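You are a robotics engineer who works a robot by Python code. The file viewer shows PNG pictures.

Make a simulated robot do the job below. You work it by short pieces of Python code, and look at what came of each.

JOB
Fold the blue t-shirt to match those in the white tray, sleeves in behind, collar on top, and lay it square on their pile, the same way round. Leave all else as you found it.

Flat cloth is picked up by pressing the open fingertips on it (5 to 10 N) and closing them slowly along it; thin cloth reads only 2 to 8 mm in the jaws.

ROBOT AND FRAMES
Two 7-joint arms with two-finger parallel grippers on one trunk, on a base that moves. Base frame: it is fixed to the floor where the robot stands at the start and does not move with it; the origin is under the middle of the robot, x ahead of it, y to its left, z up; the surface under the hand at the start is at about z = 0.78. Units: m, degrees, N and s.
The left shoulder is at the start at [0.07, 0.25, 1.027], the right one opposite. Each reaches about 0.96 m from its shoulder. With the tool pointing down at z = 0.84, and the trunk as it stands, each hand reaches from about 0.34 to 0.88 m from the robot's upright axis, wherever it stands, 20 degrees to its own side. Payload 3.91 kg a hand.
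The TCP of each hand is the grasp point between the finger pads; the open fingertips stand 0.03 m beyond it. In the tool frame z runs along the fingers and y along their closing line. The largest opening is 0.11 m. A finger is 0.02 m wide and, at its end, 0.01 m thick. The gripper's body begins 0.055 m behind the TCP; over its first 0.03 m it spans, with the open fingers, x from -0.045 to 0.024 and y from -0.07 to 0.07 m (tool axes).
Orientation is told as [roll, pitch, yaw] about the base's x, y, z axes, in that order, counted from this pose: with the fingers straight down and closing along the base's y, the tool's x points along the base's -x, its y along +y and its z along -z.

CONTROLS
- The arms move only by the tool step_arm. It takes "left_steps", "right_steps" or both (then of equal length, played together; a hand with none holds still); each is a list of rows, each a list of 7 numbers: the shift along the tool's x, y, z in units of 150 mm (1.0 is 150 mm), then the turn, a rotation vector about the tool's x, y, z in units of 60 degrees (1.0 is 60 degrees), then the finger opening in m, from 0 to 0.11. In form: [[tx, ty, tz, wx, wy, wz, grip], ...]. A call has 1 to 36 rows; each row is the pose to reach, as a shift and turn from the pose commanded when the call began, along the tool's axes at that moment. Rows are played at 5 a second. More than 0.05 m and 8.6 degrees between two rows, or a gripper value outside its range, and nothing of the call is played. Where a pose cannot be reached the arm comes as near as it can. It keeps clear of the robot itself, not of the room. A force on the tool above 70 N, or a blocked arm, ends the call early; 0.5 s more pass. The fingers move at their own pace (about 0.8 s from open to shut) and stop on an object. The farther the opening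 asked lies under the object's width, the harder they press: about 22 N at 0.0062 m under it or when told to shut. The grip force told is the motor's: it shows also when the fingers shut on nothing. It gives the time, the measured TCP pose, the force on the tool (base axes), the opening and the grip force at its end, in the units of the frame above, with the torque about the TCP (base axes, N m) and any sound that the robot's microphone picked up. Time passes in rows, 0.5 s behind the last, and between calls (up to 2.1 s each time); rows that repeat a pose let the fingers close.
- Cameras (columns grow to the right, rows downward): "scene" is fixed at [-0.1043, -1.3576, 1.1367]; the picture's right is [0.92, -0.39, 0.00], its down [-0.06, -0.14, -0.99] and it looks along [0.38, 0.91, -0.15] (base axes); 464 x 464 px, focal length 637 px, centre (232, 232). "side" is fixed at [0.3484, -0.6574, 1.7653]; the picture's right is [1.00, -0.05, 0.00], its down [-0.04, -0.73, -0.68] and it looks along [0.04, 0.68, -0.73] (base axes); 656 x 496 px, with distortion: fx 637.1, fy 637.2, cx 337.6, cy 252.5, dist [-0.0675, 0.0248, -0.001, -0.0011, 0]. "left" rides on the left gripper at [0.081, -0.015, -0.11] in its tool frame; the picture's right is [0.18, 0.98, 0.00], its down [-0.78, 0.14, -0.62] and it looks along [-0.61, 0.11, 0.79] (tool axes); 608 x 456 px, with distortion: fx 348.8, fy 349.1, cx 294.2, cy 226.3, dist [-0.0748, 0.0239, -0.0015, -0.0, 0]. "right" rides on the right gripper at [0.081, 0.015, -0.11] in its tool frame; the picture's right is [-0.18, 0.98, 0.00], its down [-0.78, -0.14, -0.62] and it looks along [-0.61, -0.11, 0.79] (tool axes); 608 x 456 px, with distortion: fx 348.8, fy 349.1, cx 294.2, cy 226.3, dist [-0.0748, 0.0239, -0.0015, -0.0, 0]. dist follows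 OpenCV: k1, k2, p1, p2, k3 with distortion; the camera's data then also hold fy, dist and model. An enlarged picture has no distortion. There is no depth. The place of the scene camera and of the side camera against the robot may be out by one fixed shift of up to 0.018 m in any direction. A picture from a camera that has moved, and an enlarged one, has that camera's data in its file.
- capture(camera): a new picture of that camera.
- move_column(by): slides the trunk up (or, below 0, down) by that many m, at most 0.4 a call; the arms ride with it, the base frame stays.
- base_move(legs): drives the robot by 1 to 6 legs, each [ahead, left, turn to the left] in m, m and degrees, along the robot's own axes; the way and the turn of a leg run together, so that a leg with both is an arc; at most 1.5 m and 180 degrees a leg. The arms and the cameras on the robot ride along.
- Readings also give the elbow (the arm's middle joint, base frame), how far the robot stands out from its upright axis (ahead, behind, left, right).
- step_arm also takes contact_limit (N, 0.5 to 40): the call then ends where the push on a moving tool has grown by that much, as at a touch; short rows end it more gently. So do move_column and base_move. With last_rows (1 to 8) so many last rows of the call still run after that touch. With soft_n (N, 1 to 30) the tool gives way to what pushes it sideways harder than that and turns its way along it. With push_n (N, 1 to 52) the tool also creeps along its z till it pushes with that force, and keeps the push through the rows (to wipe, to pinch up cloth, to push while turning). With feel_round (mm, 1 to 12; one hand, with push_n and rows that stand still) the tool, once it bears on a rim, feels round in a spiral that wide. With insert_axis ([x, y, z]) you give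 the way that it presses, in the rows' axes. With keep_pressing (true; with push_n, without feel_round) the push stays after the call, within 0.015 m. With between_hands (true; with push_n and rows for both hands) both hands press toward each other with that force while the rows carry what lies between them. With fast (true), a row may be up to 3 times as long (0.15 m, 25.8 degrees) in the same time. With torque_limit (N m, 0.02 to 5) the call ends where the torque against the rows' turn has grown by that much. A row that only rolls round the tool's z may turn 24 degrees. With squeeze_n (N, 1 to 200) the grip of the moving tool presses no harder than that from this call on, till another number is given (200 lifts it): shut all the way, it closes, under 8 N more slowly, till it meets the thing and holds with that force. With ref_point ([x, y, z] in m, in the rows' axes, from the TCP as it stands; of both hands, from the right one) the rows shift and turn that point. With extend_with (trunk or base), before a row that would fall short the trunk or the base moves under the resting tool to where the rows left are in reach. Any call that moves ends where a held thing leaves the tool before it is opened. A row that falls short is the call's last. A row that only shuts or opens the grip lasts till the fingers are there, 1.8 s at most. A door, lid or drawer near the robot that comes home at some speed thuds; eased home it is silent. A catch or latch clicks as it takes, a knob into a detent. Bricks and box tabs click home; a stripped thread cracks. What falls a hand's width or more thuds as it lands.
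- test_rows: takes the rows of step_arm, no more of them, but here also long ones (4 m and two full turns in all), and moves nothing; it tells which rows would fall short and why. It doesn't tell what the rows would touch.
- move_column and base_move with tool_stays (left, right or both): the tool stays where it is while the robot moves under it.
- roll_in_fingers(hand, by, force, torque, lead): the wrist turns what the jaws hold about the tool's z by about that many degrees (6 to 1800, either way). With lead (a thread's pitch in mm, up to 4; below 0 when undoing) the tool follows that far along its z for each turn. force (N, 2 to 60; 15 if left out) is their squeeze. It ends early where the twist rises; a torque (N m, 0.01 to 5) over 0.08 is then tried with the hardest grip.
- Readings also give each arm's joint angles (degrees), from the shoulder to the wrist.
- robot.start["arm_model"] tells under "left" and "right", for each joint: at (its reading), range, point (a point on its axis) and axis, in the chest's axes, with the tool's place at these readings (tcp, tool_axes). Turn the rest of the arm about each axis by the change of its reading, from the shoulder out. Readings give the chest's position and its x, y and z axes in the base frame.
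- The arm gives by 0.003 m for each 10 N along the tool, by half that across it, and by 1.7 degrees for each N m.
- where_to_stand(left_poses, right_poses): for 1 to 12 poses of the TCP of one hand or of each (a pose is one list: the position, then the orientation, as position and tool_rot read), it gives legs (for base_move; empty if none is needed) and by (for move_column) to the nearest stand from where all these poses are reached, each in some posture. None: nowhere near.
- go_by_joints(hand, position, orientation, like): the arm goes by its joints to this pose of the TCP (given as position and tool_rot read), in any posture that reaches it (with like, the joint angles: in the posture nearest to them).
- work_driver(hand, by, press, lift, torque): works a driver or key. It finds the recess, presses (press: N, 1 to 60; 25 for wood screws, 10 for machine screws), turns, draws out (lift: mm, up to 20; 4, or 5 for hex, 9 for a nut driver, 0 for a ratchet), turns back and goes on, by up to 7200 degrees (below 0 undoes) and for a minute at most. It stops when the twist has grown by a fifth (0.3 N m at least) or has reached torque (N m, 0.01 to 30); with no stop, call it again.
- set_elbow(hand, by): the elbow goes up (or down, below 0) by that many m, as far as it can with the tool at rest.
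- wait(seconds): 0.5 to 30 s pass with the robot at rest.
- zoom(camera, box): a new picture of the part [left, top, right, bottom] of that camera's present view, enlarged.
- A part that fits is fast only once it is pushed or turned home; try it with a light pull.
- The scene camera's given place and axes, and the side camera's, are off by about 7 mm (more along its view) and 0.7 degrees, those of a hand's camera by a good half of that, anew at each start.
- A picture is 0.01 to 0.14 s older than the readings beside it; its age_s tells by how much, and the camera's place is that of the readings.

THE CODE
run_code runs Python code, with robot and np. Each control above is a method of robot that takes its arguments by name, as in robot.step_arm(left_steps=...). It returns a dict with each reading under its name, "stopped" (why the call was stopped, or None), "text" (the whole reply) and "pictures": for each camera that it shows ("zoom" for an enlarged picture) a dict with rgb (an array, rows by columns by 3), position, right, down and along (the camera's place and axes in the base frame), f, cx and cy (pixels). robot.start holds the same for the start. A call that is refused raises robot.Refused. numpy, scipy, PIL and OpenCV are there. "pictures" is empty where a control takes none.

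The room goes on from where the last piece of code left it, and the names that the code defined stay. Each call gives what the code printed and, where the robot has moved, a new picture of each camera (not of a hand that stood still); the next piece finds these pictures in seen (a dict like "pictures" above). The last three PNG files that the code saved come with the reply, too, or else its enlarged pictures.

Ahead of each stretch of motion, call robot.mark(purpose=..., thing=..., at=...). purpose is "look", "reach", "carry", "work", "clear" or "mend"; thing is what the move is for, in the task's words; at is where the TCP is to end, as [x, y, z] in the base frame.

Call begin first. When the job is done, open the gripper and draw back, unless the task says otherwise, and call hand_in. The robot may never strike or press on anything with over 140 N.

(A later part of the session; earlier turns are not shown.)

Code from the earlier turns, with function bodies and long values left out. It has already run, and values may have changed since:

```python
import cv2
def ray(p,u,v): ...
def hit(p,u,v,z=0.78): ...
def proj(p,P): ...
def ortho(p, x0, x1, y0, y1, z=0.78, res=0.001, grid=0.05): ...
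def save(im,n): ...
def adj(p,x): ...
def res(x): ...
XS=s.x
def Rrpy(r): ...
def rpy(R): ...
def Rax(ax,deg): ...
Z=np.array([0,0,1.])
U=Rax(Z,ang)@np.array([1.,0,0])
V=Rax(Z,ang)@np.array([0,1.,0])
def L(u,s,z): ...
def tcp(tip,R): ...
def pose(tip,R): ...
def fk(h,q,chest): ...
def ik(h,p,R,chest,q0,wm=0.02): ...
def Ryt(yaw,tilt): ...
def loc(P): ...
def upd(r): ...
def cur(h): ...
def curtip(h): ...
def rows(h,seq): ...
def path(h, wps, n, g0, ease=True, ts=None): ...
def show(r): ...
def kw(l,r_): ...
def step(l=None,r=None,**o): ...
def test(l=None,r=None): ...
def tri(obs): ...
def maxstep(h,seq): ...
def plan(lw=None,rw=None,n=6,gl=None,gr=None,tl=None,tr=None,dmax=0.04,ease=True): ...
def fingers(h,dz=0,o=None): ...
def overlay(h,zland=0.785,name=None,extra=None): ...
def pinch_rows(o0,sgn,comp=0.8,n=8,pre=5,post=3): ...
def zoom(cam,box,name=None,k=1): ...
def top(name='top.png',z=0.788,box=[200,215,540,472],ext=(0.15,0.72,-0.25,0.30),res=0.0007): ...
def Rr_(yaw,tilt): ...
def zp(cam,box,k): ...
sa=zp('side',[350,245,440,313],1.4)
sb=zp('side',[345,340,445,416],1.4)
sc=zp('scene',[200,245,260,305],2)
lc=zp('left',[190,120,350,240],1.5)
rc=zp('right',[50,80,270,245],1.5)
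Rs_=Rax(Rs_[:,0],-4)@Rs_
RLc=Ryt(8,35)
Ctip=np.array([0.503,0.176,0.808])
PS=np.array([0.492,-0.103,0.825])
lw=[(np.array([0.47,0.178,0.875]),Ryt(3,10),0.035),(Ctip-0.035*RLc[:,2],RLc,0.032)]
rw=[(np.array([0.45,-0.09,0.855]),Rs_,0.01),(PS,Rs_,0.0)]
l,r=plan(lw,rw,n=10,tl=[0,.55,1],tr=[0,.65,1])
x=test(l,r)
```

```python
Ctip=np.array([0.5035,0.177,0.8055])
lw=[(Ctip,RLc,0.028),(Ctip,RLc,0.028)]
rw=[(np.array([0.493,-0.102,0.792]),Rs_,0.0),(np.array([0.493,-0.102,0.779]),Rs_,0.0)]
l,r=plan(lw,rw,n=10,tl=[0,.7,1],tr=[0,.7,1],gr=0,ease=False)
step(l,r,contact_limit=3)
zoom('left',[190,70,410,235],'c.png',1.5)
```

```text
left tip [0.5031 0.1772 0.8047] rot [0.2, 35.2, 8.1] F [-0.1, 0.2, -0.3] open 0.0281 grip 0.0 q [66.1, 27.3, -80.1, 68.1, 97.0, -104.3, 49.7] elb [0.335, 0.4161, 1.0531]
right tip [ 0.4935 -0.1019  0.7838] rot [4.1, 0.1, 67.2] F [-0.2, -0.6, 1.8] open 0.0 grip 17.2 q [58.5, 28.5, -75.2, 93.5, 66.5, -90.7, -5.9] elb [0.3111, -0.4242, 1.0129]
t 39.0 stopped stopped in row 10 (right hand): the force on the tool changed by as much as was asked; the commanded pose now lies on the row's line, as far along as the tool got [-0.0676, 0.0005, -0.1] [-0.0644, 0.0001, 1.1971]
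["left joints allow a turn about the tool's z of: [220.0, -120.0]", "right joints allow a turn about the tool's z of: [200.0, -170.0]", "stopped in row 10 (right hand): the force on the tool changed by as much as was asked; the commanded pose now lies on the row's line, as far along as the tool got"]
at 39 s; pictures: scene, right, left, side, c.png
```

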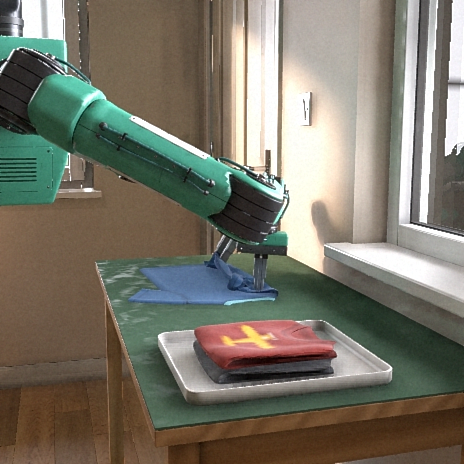

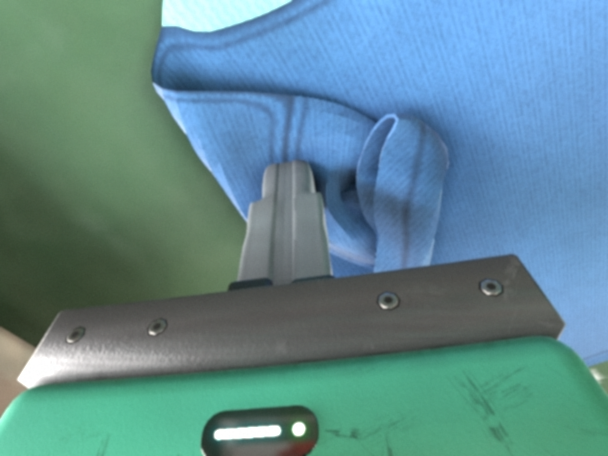

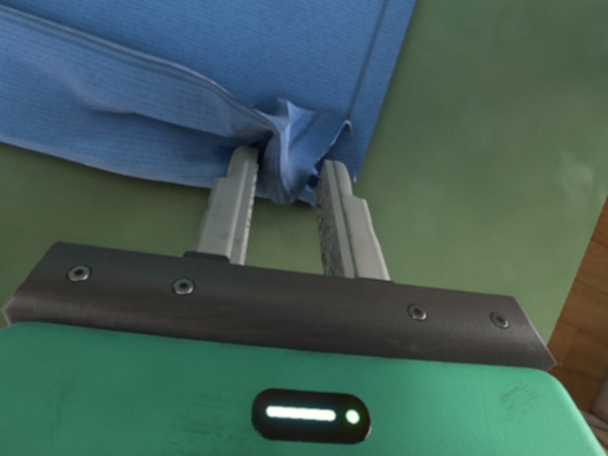

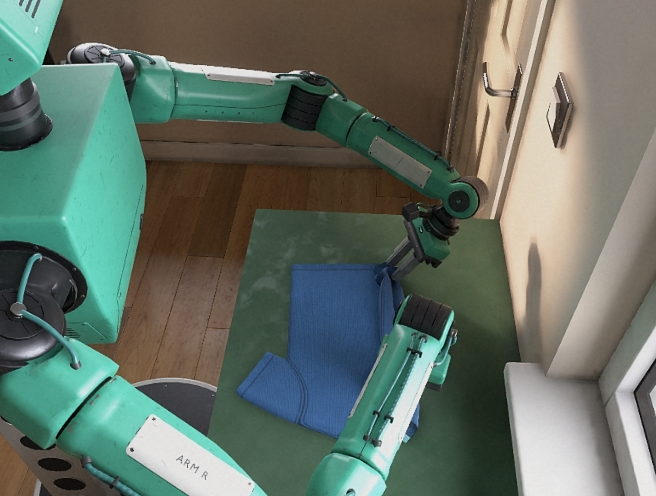

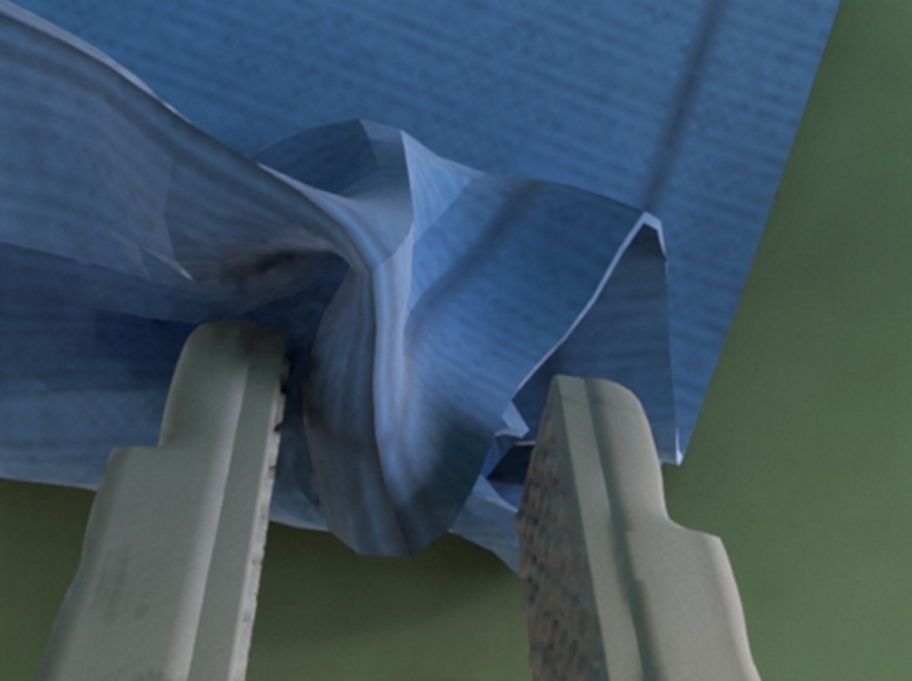

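```python
n=13
rr=[[0,(0.105*i/n)/2/0.15,0.0005/0.15,0,0,0,0.105*i/n] for i in range(1,n+1)]
ll=[[0,0,0,0,0,0,max(0,0.028-0.004*i)] for i in range(1,n+1)]
x=upd(robot.step_arm(left_steps=ll,right_steps=rr));show(x)
zoom('left',[190,70,410,235],'c.png',1.5);zoom('scene',[190,235,290,335],'b.png',2)
```

```text
left tip [0.5034 0.1773 0.8047] rot [-0.1, 35.0, 7.9] F [0.0, 0.1, 0.0] open 0.0027 grip 21.0 q [66.0, 27.5, -80.0, 68.2, 97.0, -104.1, 49.6] elb [0.3351, 0.417, 1.0531]
right tip [ 0.445  -0.0817  0.7872] rot [4.0, 0.2, 67.3] F [-0.3, 0.2, 1.6] open 0.1053 grip 0.0 q [56.6, 28.7, -76.0, 101.5, 64.8, -92.5, 1.5] elb [0.3038, -0.425, 1.0031]
t 42.6 stopped None [-0.0676, 0.0005, -0.1] [-0.0644, 0.0002, 1.1971]
["left joints allow a turn about the tool's z of: [220.0, -120.0]", "right joints allow a turn about the tool's z of: [190.0, -180.0]"]
at 43 s; pictures: scene, right, left, side, c.png, b.png
```

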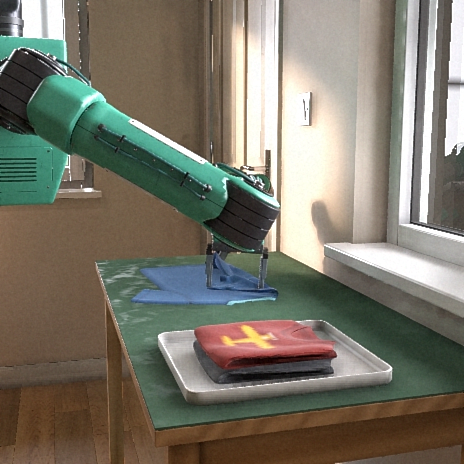

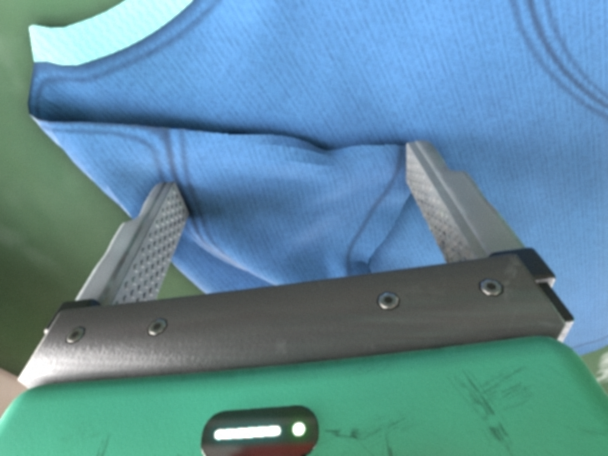

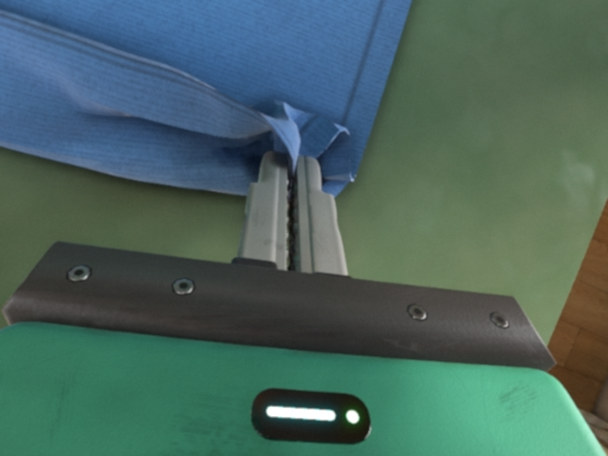

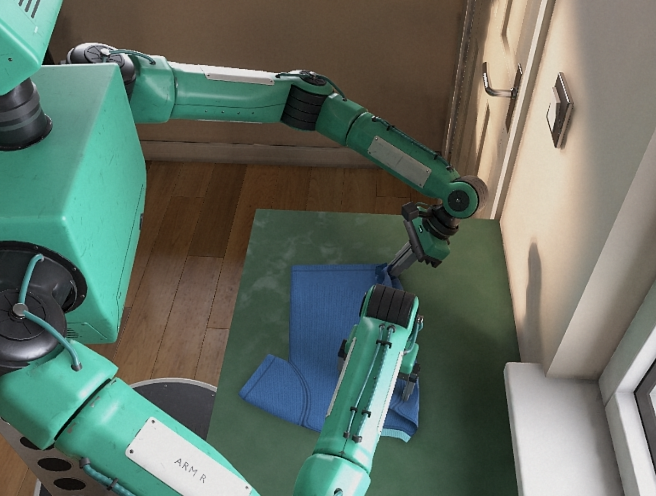

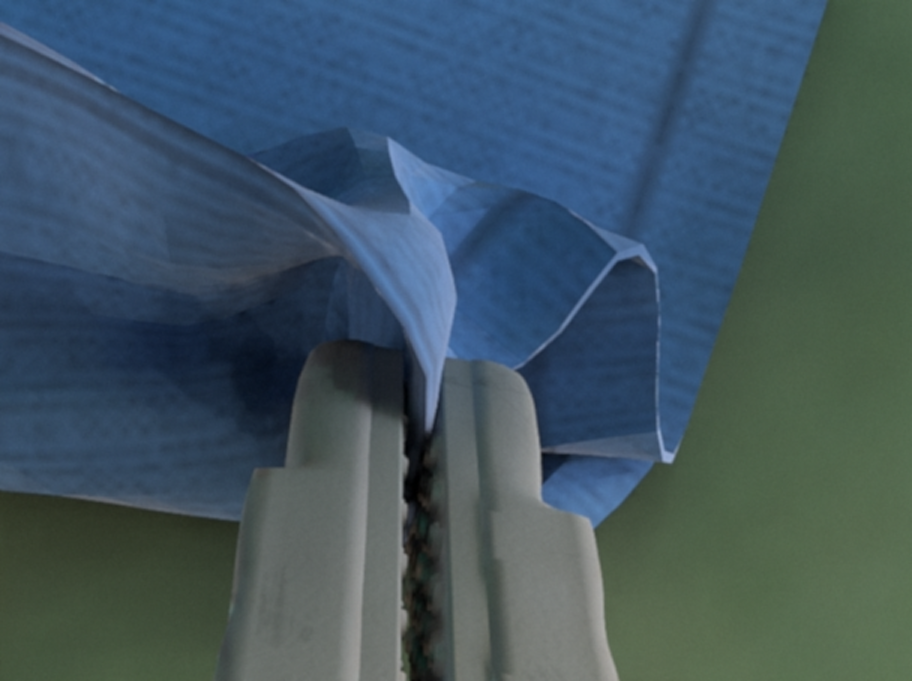

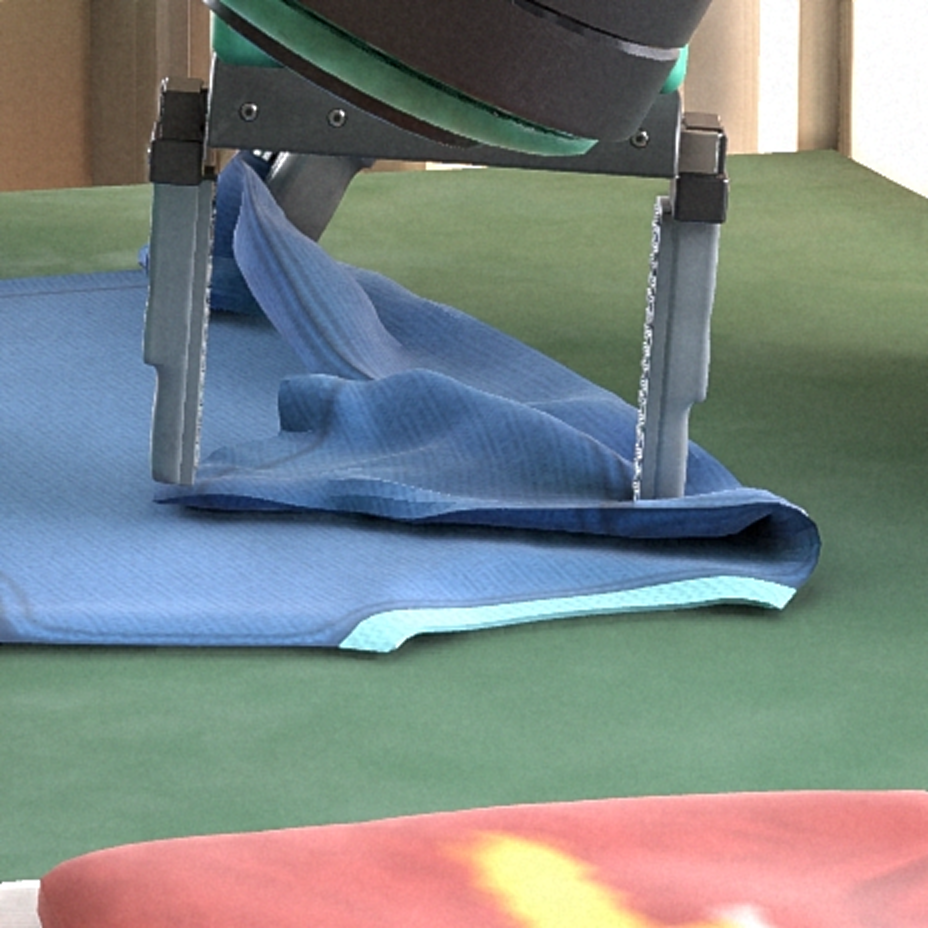

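```python
lw=[(np.array([0.510,0.180,0.828]),Rax(V,22)@Ryt(30,0),0),(np.array([0.512,0.189,0.840]),Rax(V,-5)@Ryt(62,0),0),(np.array([0.496,0.190,0.828]),Rax(V,-30)@Ryt(76,0),0)]
l,r=plan(lw,None,n=12,gl=0,tl=[0,.3,.7,1])
x=test(l,r)
if 'every row' in x['text']:
    step(l,r);zoom('scene',[190,235,290,335],'b.png',2);zoom('side',[350,245,440,313],'c.png',1.3)
```

```text
every row is in reach
left tip [0.4959 0.1902 0.8275] rot [-29.5, -5.3, 77.5] F [-1.5, -2.4, -2.2] open 0.0027 grip 21.0 q [58.1, 48.5, -81.5, 119.3, 35.7, -75.5, 150.6] elb [0.2402, 0.5359, 1.051]
right tip [ 0.4452 -0.0817  0.7872] rot [4.1, 0.2, 67.2] F [-0.6, 0.0, 1.7] open 0.1053 grip 0.1 q [56.6, 28.7, -76.0, 101.4, 64.9, -92.5, 1.4] elb [0.3038, -0.425, 1.0031]
t 46.6 stopped None [-0.0676, 0.0005, -0.1] [-0.0651, 0.0006, 1.1966]
["left joints allow a turn about the tool's z of: [360.0, -90.0]"]
at 47 s; pictures: scene, left, side, b.png, c.png
```

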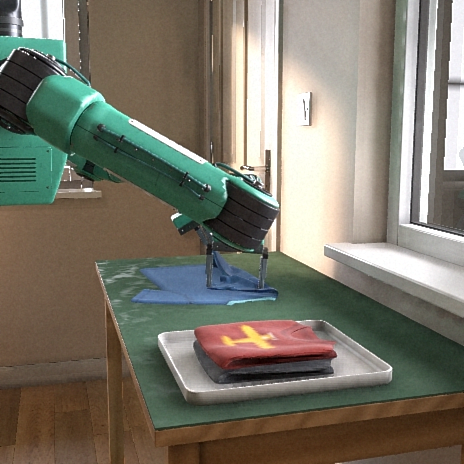

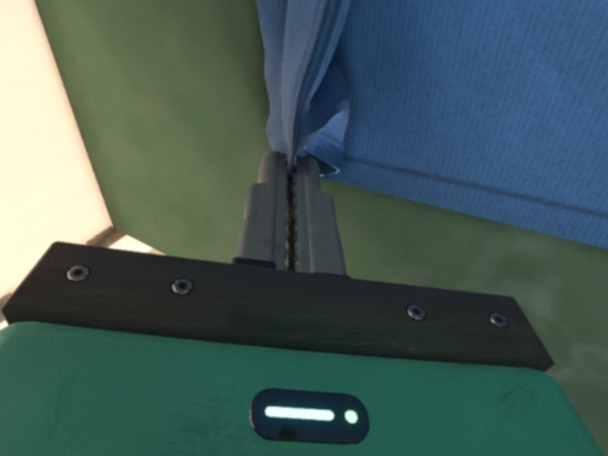

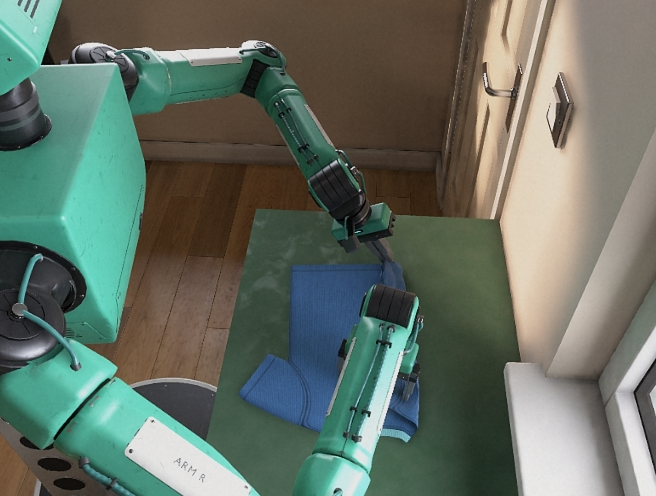

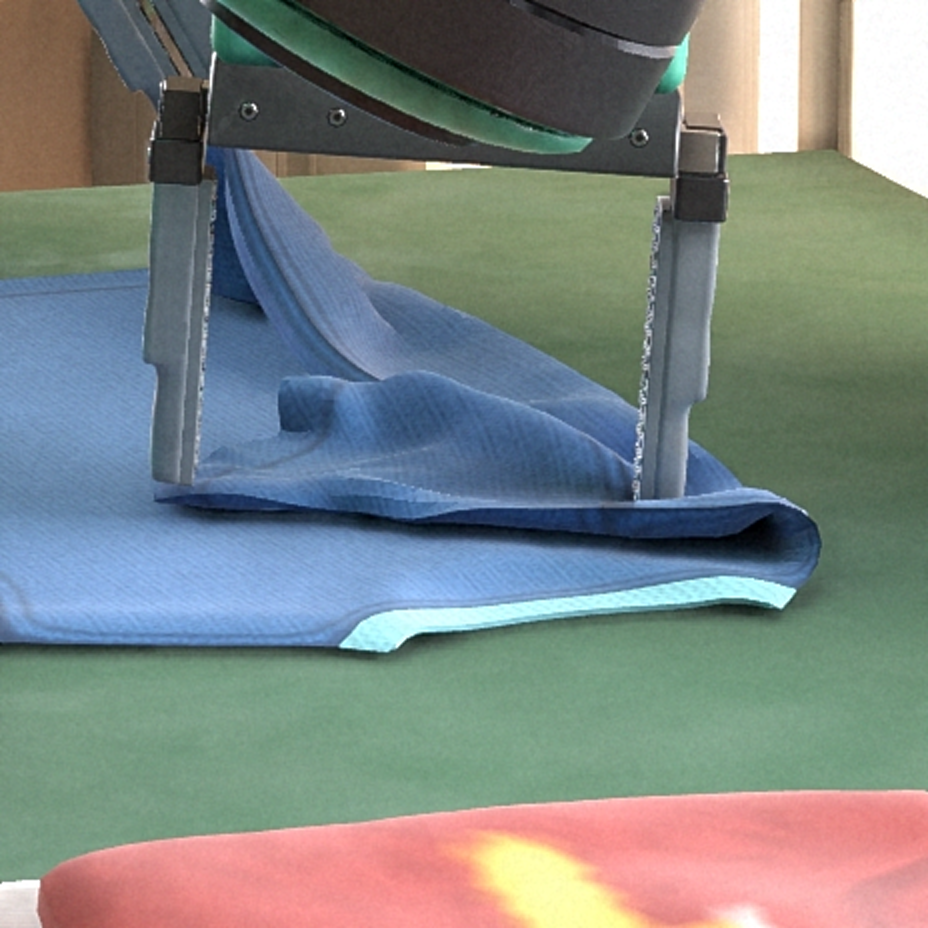

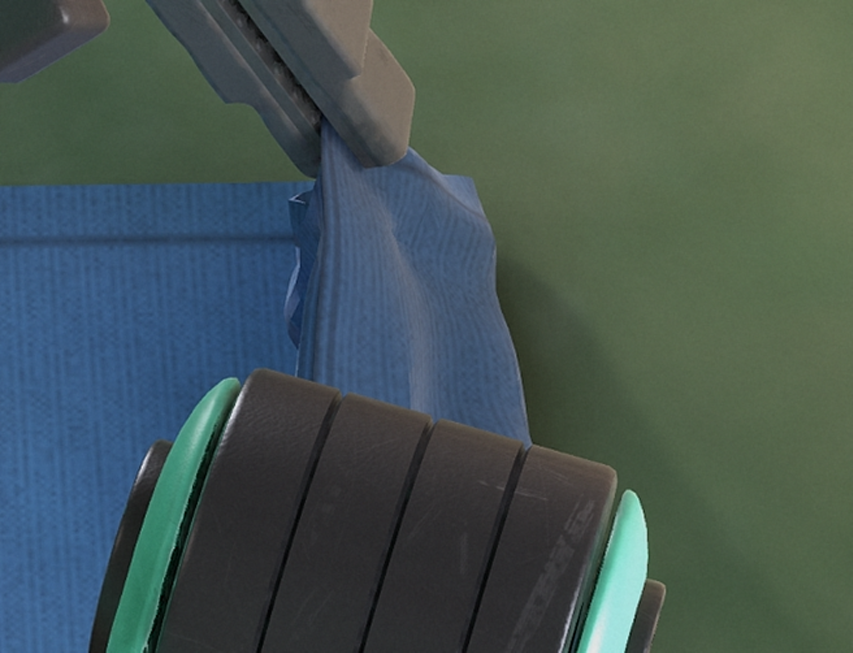

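```python
Rf=Rax(V,-48)@Ryt(78,0);Tf=np.array([0.474,0.193,0.802])
lw=[(np.array([0.482,0.192,0.815]),Rax(V,-42)@Ryt(78,0),0),(Tf,Rf,0)]
l,r=plan(lw,None,n=6,gl=0,tl=[0,.5,1])
x=test(l,r)
if 'every row' in x['text']:
    step(l,r)
    robot.mark(purpose='clear',thing='far flap of the blue t-shirt',at=[0.39,0.19,0.89])
    tR=curtip('right')
    lw=[(Tf-0.006*Rf[:,1]-0.003*U,Rf,0.018),(Tf-0.006*Rf[:,1]-0.03*U+0.008*Z,Rf,0.022),(np.array([0.385,0.195,0.865]),Rax(V,-20)@Ryt(80,0),0.025)]
    rw=[(tR+[0,0,0.02],Rs_,0.105),(tR+[-0.03,0.005,0.055],Rs_,0.08),(np.array([0.32,-0.06,0.87]),Ryt(60,0),0.04)]
    l,r=plan(lw,rw,n=13,gl=0,tl=[0,.25,.5,1],tr=[0,.25,.5,1],ease=False)
    x=test(l,r)
    if 'every row' in x['text']:
        step(l,r);top('a.png');zoom('scene',[190,235,290,335],'b.png',2)
```

```text
every row is in reach
left tip [0.4739 0.1933 0.8031] rot [-47.6, -6.1, 80.6] F [-0.9, -3.2, -1.8] open 0.0027 grip 21.0 q [40.7, 50.8, -77.5, 124.3, 2.9, -70.3, 160.4] elb [0.178, 0.5481, 0.997]
right tip [ 0.4448 -0.0818  0.7871] rot [4.0, 0.2, 67.3] F [0.2, 0.4, 1.7] open 0.1053 grip 0.1 q [56.5, 28.7, -76.0, 101.4, 64.8, -92.4, 1.3] elb [0.3038, -0.425, 1.0031]
t 48.1 stopped None [-0.0676, 0.0005, -0.1] [-0.0656, 0.0008, 1.197]
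["left joints allow a turn about the tool's z of: [360.0, -90.0]"]
every row is in reach
left tip [0.3851 0.1948 0.8647] rot [-20.0, -2.4, 80.3] F [-1.5, -2.3, -2.1] open 0.0236 grip 0.2 q [42.8, 49.8, -61.8, 134.9, 42.7, -95.2, 151.4] elb [0.192, 0.544, 1.003]
right tip [ 0.3202 -0.0601  0.8692] rot [-0.1, -0.4, 59.7] F [-0.1, 0.0, 0.0] open 0.0403 grip 0.1 q [62.0, 29.1, -80.5, 126.7, 67.1, -100.2, 33.7] elb [0.319, -0.428, 1.031]
t 51.1 stopped None [-0.0676, 0.0005, -0.1] [-0.0655, 0.0007, 1.1962]
["left joints allow a turn about the tool's z of: [360.0, -50.0]", "right joints allow a turn about the tool's z of: [140.0, -210.0]"]
at 51 s; pictures: scene, right, left, side, a.png, b.png
```

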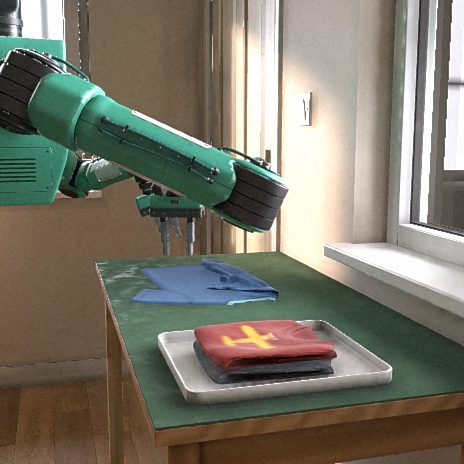

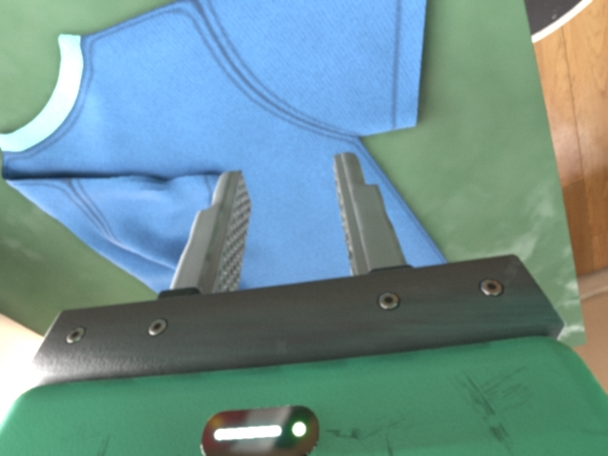

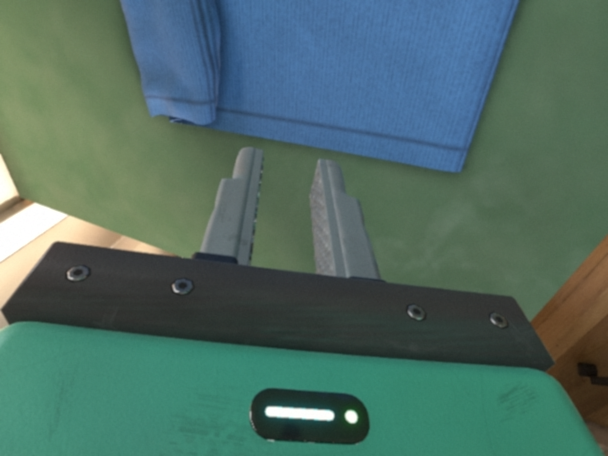

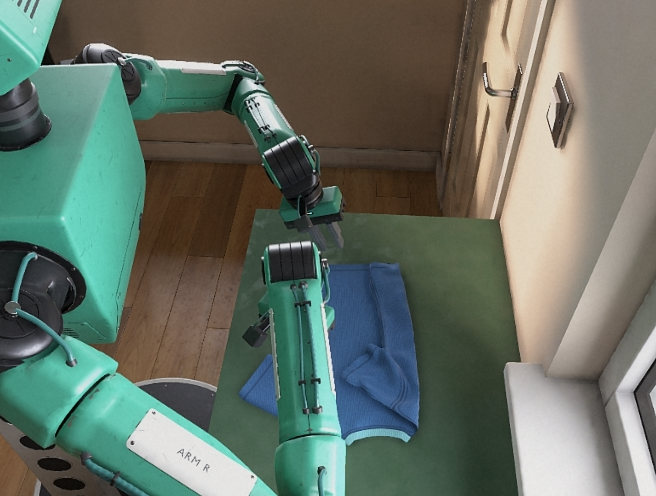

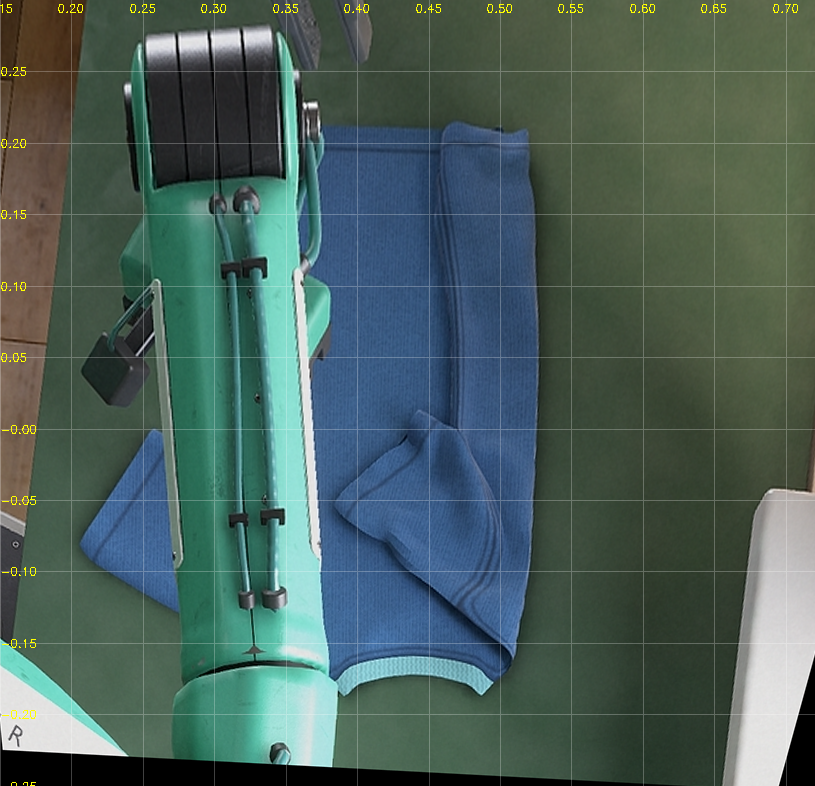

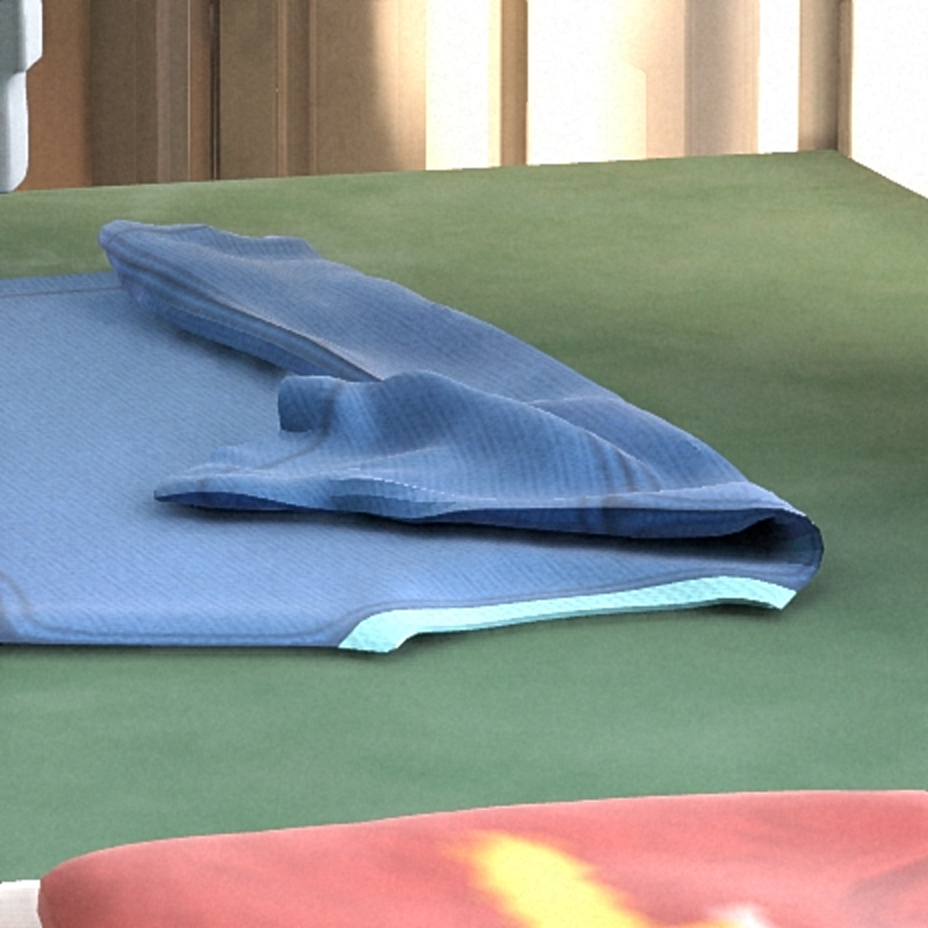

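```python
P={}
P['hemN']=hit(seen['left'],461,171,0.786);P['sideN']=hit(seen['left'],519,3,0.786);P['foldFhem']=hit(seen['left'],148,108,0.795)
P['armN']=hit(seen['right'],360,136,0.784);P['slvb']=hit(seen['right'],416,127,0.784);P['cuff2']=hit(seen['right'],427,3,0.784)
P['colN']=hit(seen['right'],59,35,0.784);P['shN']=hit(seen['right'],200,0,0.784);P['side2']=hit(seen['right'],446,261,0.784)
p=zoom('side',[200,215,540,472])
k=656/340
for n,uv in dict(s_slvt=(239.5,395.5),s_colN=(350,446),s_colF=(405,443)).items(): P[n]=hit(seen['side'],*uv,0.785)
for n in P: print(n,P[n].round(4))
save(ortho(seen['right'],0.15,0.55,-0.22,0.15,z=0.784,res=0.0005),'a.png')
save(ortho(seen['left'],0.22,0.58,0.05,0.3,z=0.786,res=0.0005),'b.png')
```

```text
hemN [0.3045 0.2145 0.786 ]
sideN [0.3017 0.1254 0.786 ]
foldFhem [0.5261 0.199  0.795 ]
armN [ 0.2957 -0.0175  0.784 ]
slvb [0.2626 0.0018 0.784 ]
cuff2 [ 0.2215 -0.0593  0.784 ]
colN [ 0.3936 -0.1871  0.784 ]
shN [ 0.3171 -0.1426  0.784 ]
side2 [0.3029 0.1336 0.784 ]
s_slvt [ 0.2076 -0.0824  0.785 ]
s_colN [ 0.3937 -0.1864  0.785 ]
s_colF [ 0.4848 -0.1861  0.785 ]
at 51 s; pictures: a.png, b.png
```

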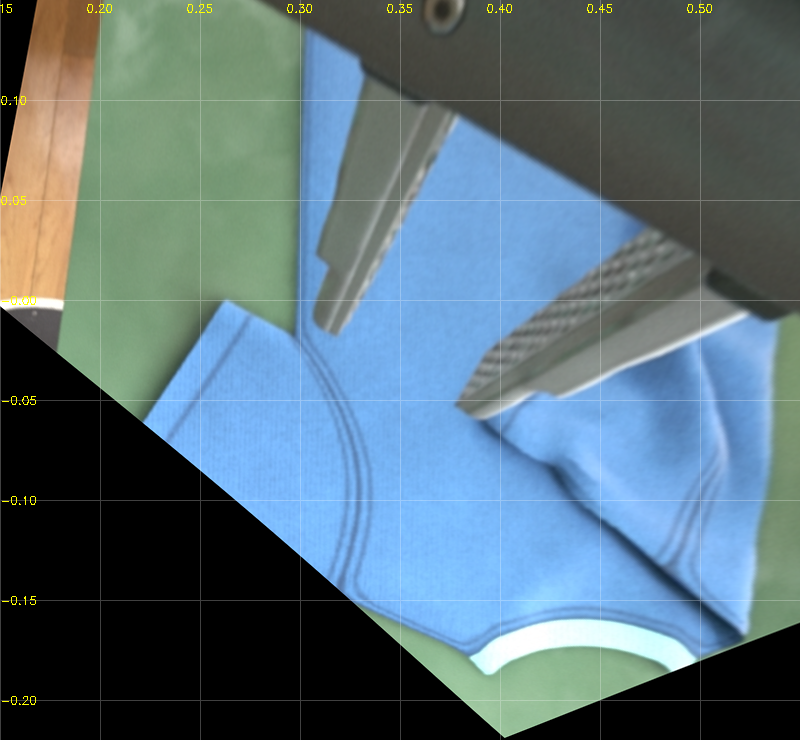

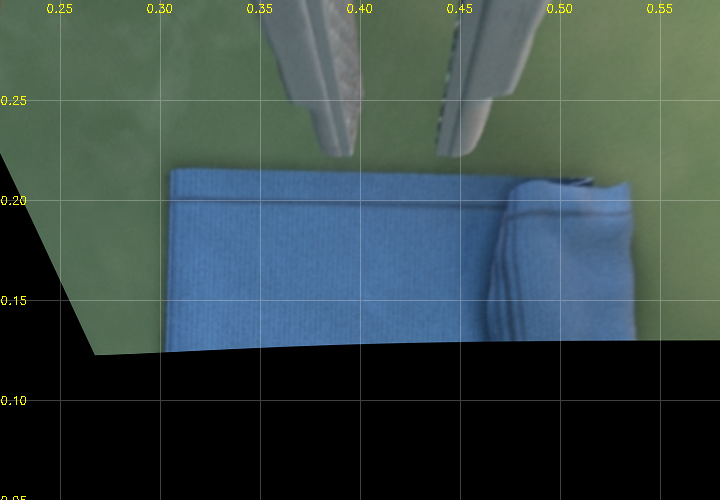

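```python
H0=np.array([0.4525,0.211,0]);ang=-1.4
U=Rax(Z,ang)@np.array([1.,0,0]);V=Rax(Z,ang)@np.array([0,1.,0])
RLp=Ryt(82,0);RRp=Ryt(56.6,0)
PL=np.array([0.304+0.003+0.013,0.2145-0.015,0.812])
PR=np.array([0.235,-0.041,0.812])+(0.004+0.013)*np.array([0.835,-0.55,0])
robot.mark(purpose='reach',thing='near hem corner and near sleeve of the blue t-shirt',at=[float(PR[0]),float(PR[1]),0.812])
l,r=plan([(PL+[0.012,0,0.025],Rax(V,-4)@RLp,0.027),(PL,RLp,0.027)],[(PR+[0.012,0,0.025],RRp,0.027),(PR,RRp,0.027)],n=8,tl=[0,.62,1],tr=[0,.62,1])
x=test(l,r)
def overlay(h,zland=0.785,name=None):
    pic=robot.capture(camera=h)['pictures'][h];im=cv2.resize(np.ascontiguousarray(pic['rgb']),None,fx=3,fy=3,interpolation=cv2.INTER_CUBIC)
    for dz,c in((0,(255,255,0)),(zland-curtip(h)[2],(255,0,0))):
        for f in fingers(h,dz): cv2.polylines(im,[np.round(proj(pic,f)*3+1).astype(np.int32)],True,c,1)
    save(im[100:800,450:1350],name or h+'.png');return pic
if 'every row' in x['text']:
    step(l,r);overlay('left',0.786);overlay('right',0.782)
```

```text
every row is in reach
left tip [0.3199 0.1992 0.8112] rot [0.0, 0.1, 82.2] F [-1.7, -1.5, -1.9] open 0.0266 grip 0.1 q [38.6, 49.0, -62.6, 130.4, 56.5, -98.6, 152.9] elb [0.18, 0.5402, 0.9869]
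right tip [ 0.249  -0.0507  0.8121] rot [0.0, 0.3, 57.0] F [-0.2, 0.0, 0.1] open 0.027 grip 0.1 q [54.2, 27.0, -88.0, 131.0, 56.3, -99.5, 43.6] elb [0.2969, -0.4141, 0.9842]
t 53.0 stopped None [-0.0676, 0.0005, -0.1] [-0.0659, 0.0009, 1.1972]
["left joints allow a turn about the tool's z of: [340.0, -30.0]", "right joints allow a turn about the tool's z of: [140.0, -250.0]"]
at 53 s; pictures: scene, right, left, side, left.png, right.png
```

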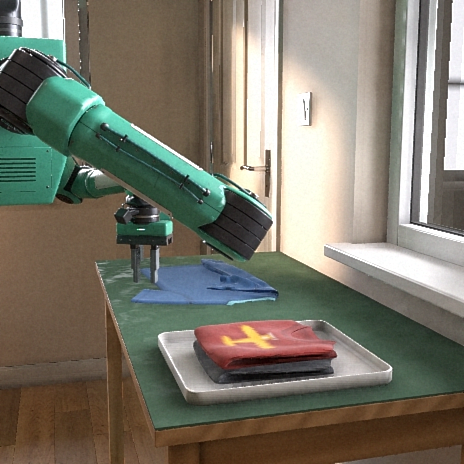

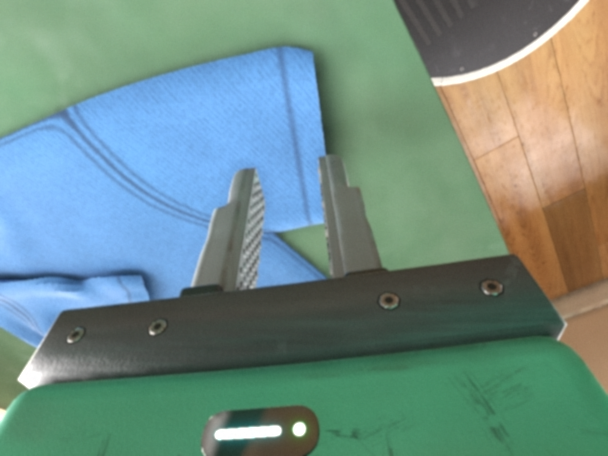

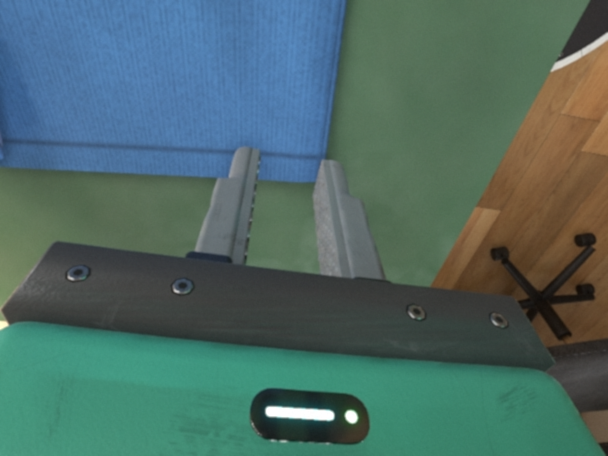

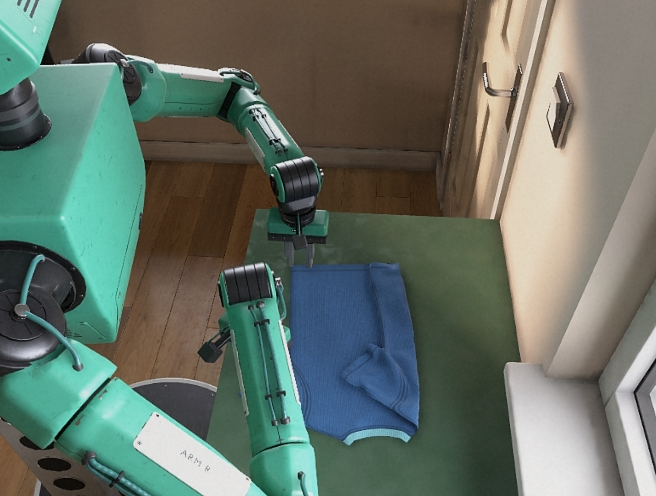

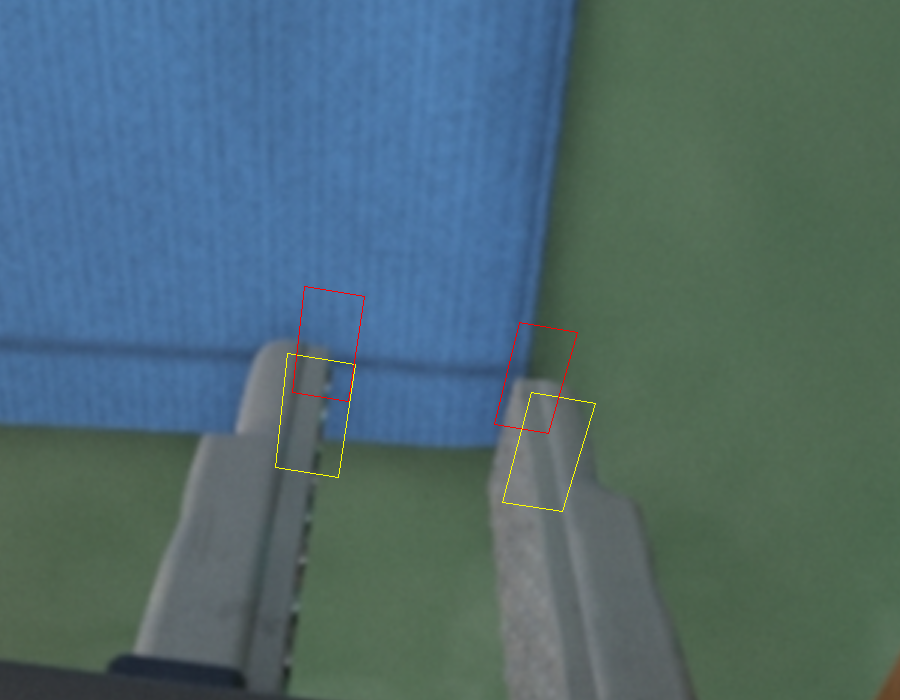

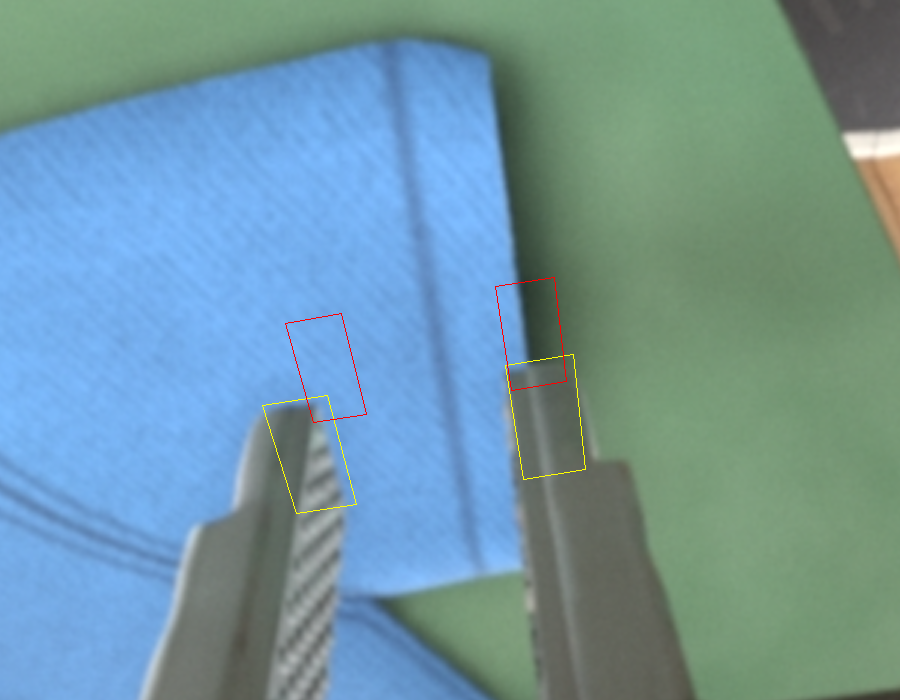

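```python
tl_=np.array([0.3182,0.2012,0.778]);tr_=np.array([0.2498,-0.0512,0.775])
l=path('left',[(tl_,RLp,0.027)],7,0.027,ease=False);r=path('right',[(tr_,RRp,0.027)],7,0.027,ease=False)
step(l,r,contact_limit=4)
def pinch_rows(o0,sgn,comp=1.0,n=6,pre=3,post=2):
    out=[[0,0,0,0,0,0,o0]]*pre
    for i in range(1,n+1):
        o=o0*(1-i/n);ol=o0*(1-(i+0.5)/n);out.append([0,sgn*comp*(o0-max(ol,0.005))/2/0.15,0,0,0,0,o])
    return out+[out[-1]]*post
x=upd(robot.step_arm(left_steps=pinch_rows(0.027,-1),right_steps=pinch_rows(0.027,-1),push_n=7));show(x)
zoom('left',[190,70,410,235],'a.png',1.5);zoom('right',[190,40,410,205],'b.png',1.5)
```

```text
left tip [0.3181 0.2007 0.7846] rot [-0.1, 0.1, 82.2] F [0.3, 0.0, 1.2] open 0.0266 grip 0.1 q [37.0, 49.4, -64.9, 128.6, 53.4, -95.3, 151.9] elb [0.1721, 0.5421, 0.983]
right tip [ 0.25   -0.0508  0.7811] rot [0.1, -0.1, 56.5] F [0.3, 0.5, 1.1] open 0.027 grip 0.1 q [51.9, 27.9, -90.1, 128.5, 52.2, -96.3, 41.9] elb [0.2861, -0.4188, 0.9732]
t 55.2 stopped stopped in row 7 (left hand): the force on the tool changed by as much as was asked; the commanded pose now lies on the row's line, as far along as the tool got [-0.0676, 0.0005, -0.1] [-0.0663, 0.0008, 1.1968]
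["left joints allow a turn about the tool's z of: [340.0, -40.0]", "right joints allow a turn about the tool's z of: [150.0, -250.0]", "stopped in row 7 (left hand): the force on the tool changed by as much as was asked; the commanded pose now lies on the row's line, as far along as the tool got"]
left tip [0.3287 0.1989 0.7841] rot [0.2, 0.0, 81.9] F [-1.7, 0.0, 7.8] open 0.0 grip 17.2 q [37.7, 48.3, -64.6, 126.6, 54.1, -95.6, 150.6] elb [0.1781, 0.5371, 0.981]
right tip [ 0.2587 -0.0573  0.7806] rot [0.1, -0.2, 56.6] F [-0.1, 0.5, 6.7] open 0.0042 grip 22.1 q [52.3, 29.2, -89.7, 128.0, 52.6, -95.3, 40.2] elb [0.2852, -0.4269, 0.9771]
t 58.3 stopped None [-0.0676, 0.0005, -0.1] [-0.0668, 0.0004, 1.1969]
["left joints allow a turn about the tool's z of: [340.0, -40.0]", "right joints allow a turn about the tool's z of: [150.0, -250.0]"]
at 58 s; pictures: scene, right, left, side, a.png, b.png
```

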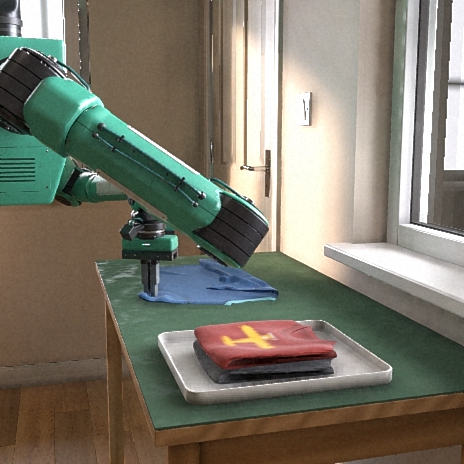

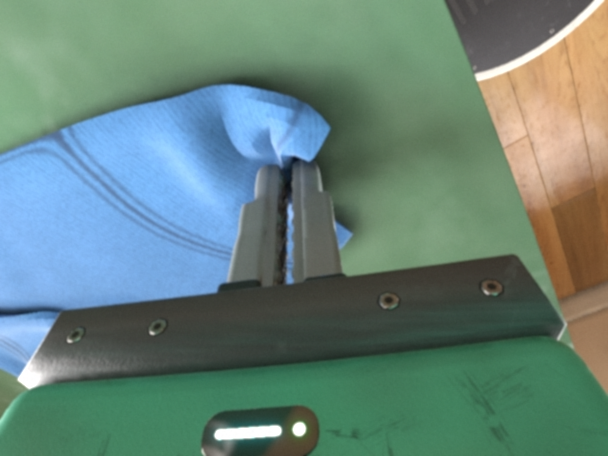

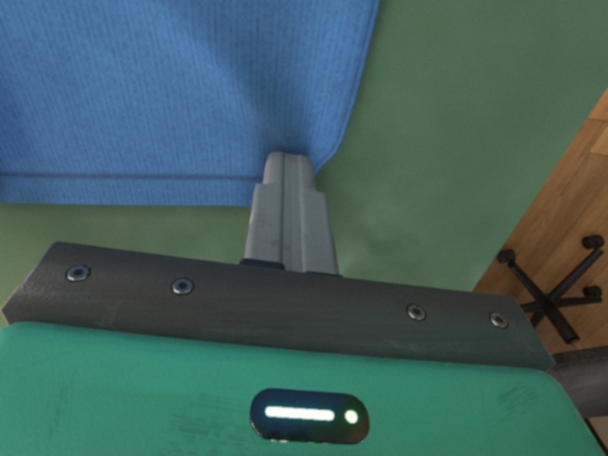

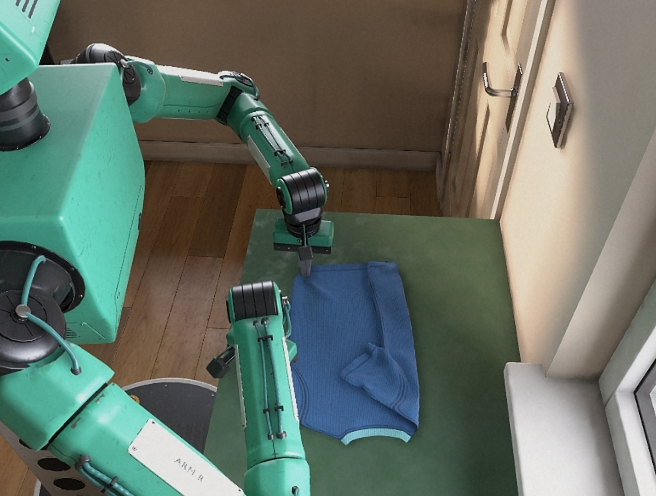

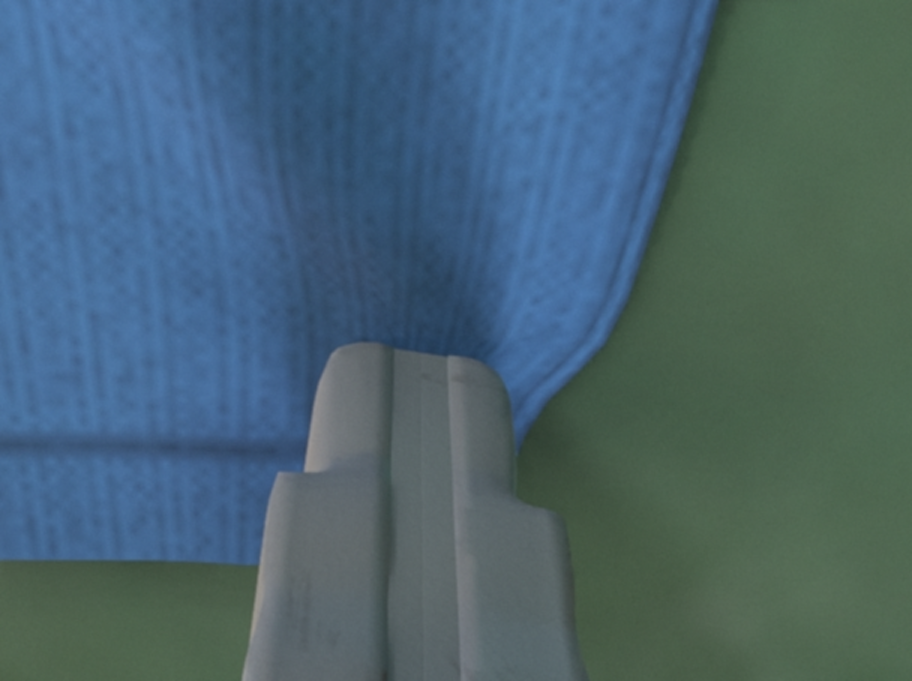

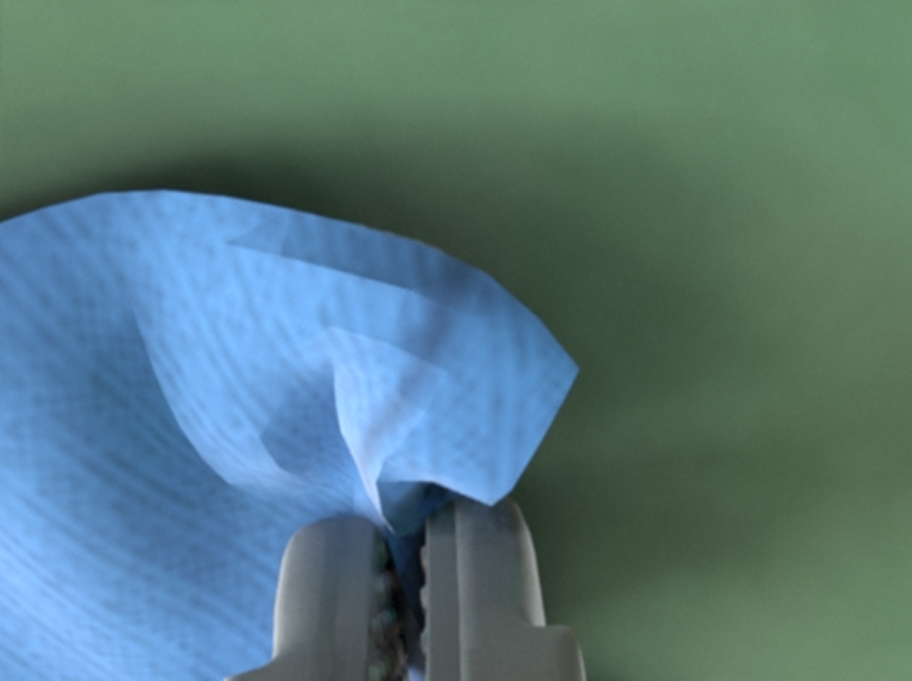

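```python
robot.mark(purpose='mend',thing='missed pinch at the near hem corner',at=[0.328,0.198,0.814])
l,r=plan([(np.array([0.3287,0.199,0.793]),RLp,0.0),(np.array([0.3275,0.199,0.797]),RLp,0.036)],None,n=5,gl=0,tl=[0,.4,1],ease=False)
step(l,None);pic=overlay('left',0.7845)
```

```text
left tip [0.3274 0.1993 0.795 ] rot [-0.1, 0.2, 81.9] F [0.2, 0.2, -0.5] open 0.0361 grip 0.0 q [38.2, 48.7, -63.8, 128.0, 55.1, -96.5, 151.1] elb [0.1789, 0.5391, 0.9841]
right tip [ 0.2587 -0.057   0.7805] rot [0.1, -0.1, 56.6] F [-0.2, -1.4, 7.1] open 0.0042 grip 21.5 q [52.3, 29.0, -89.7, 128.0, 52.6, -95.5, 40.3] elb [0.2852, -0.4269, 0.9771]
t 59.7 stopped None [-0.0676, 0.0005, -0.1] [-0.0663, 0.0006, 1.1969]
["left joints allow a turn about the tool's z of: [340.0, -30.0]"]
at 60 s; pictures: scene, left, side, left.png
```

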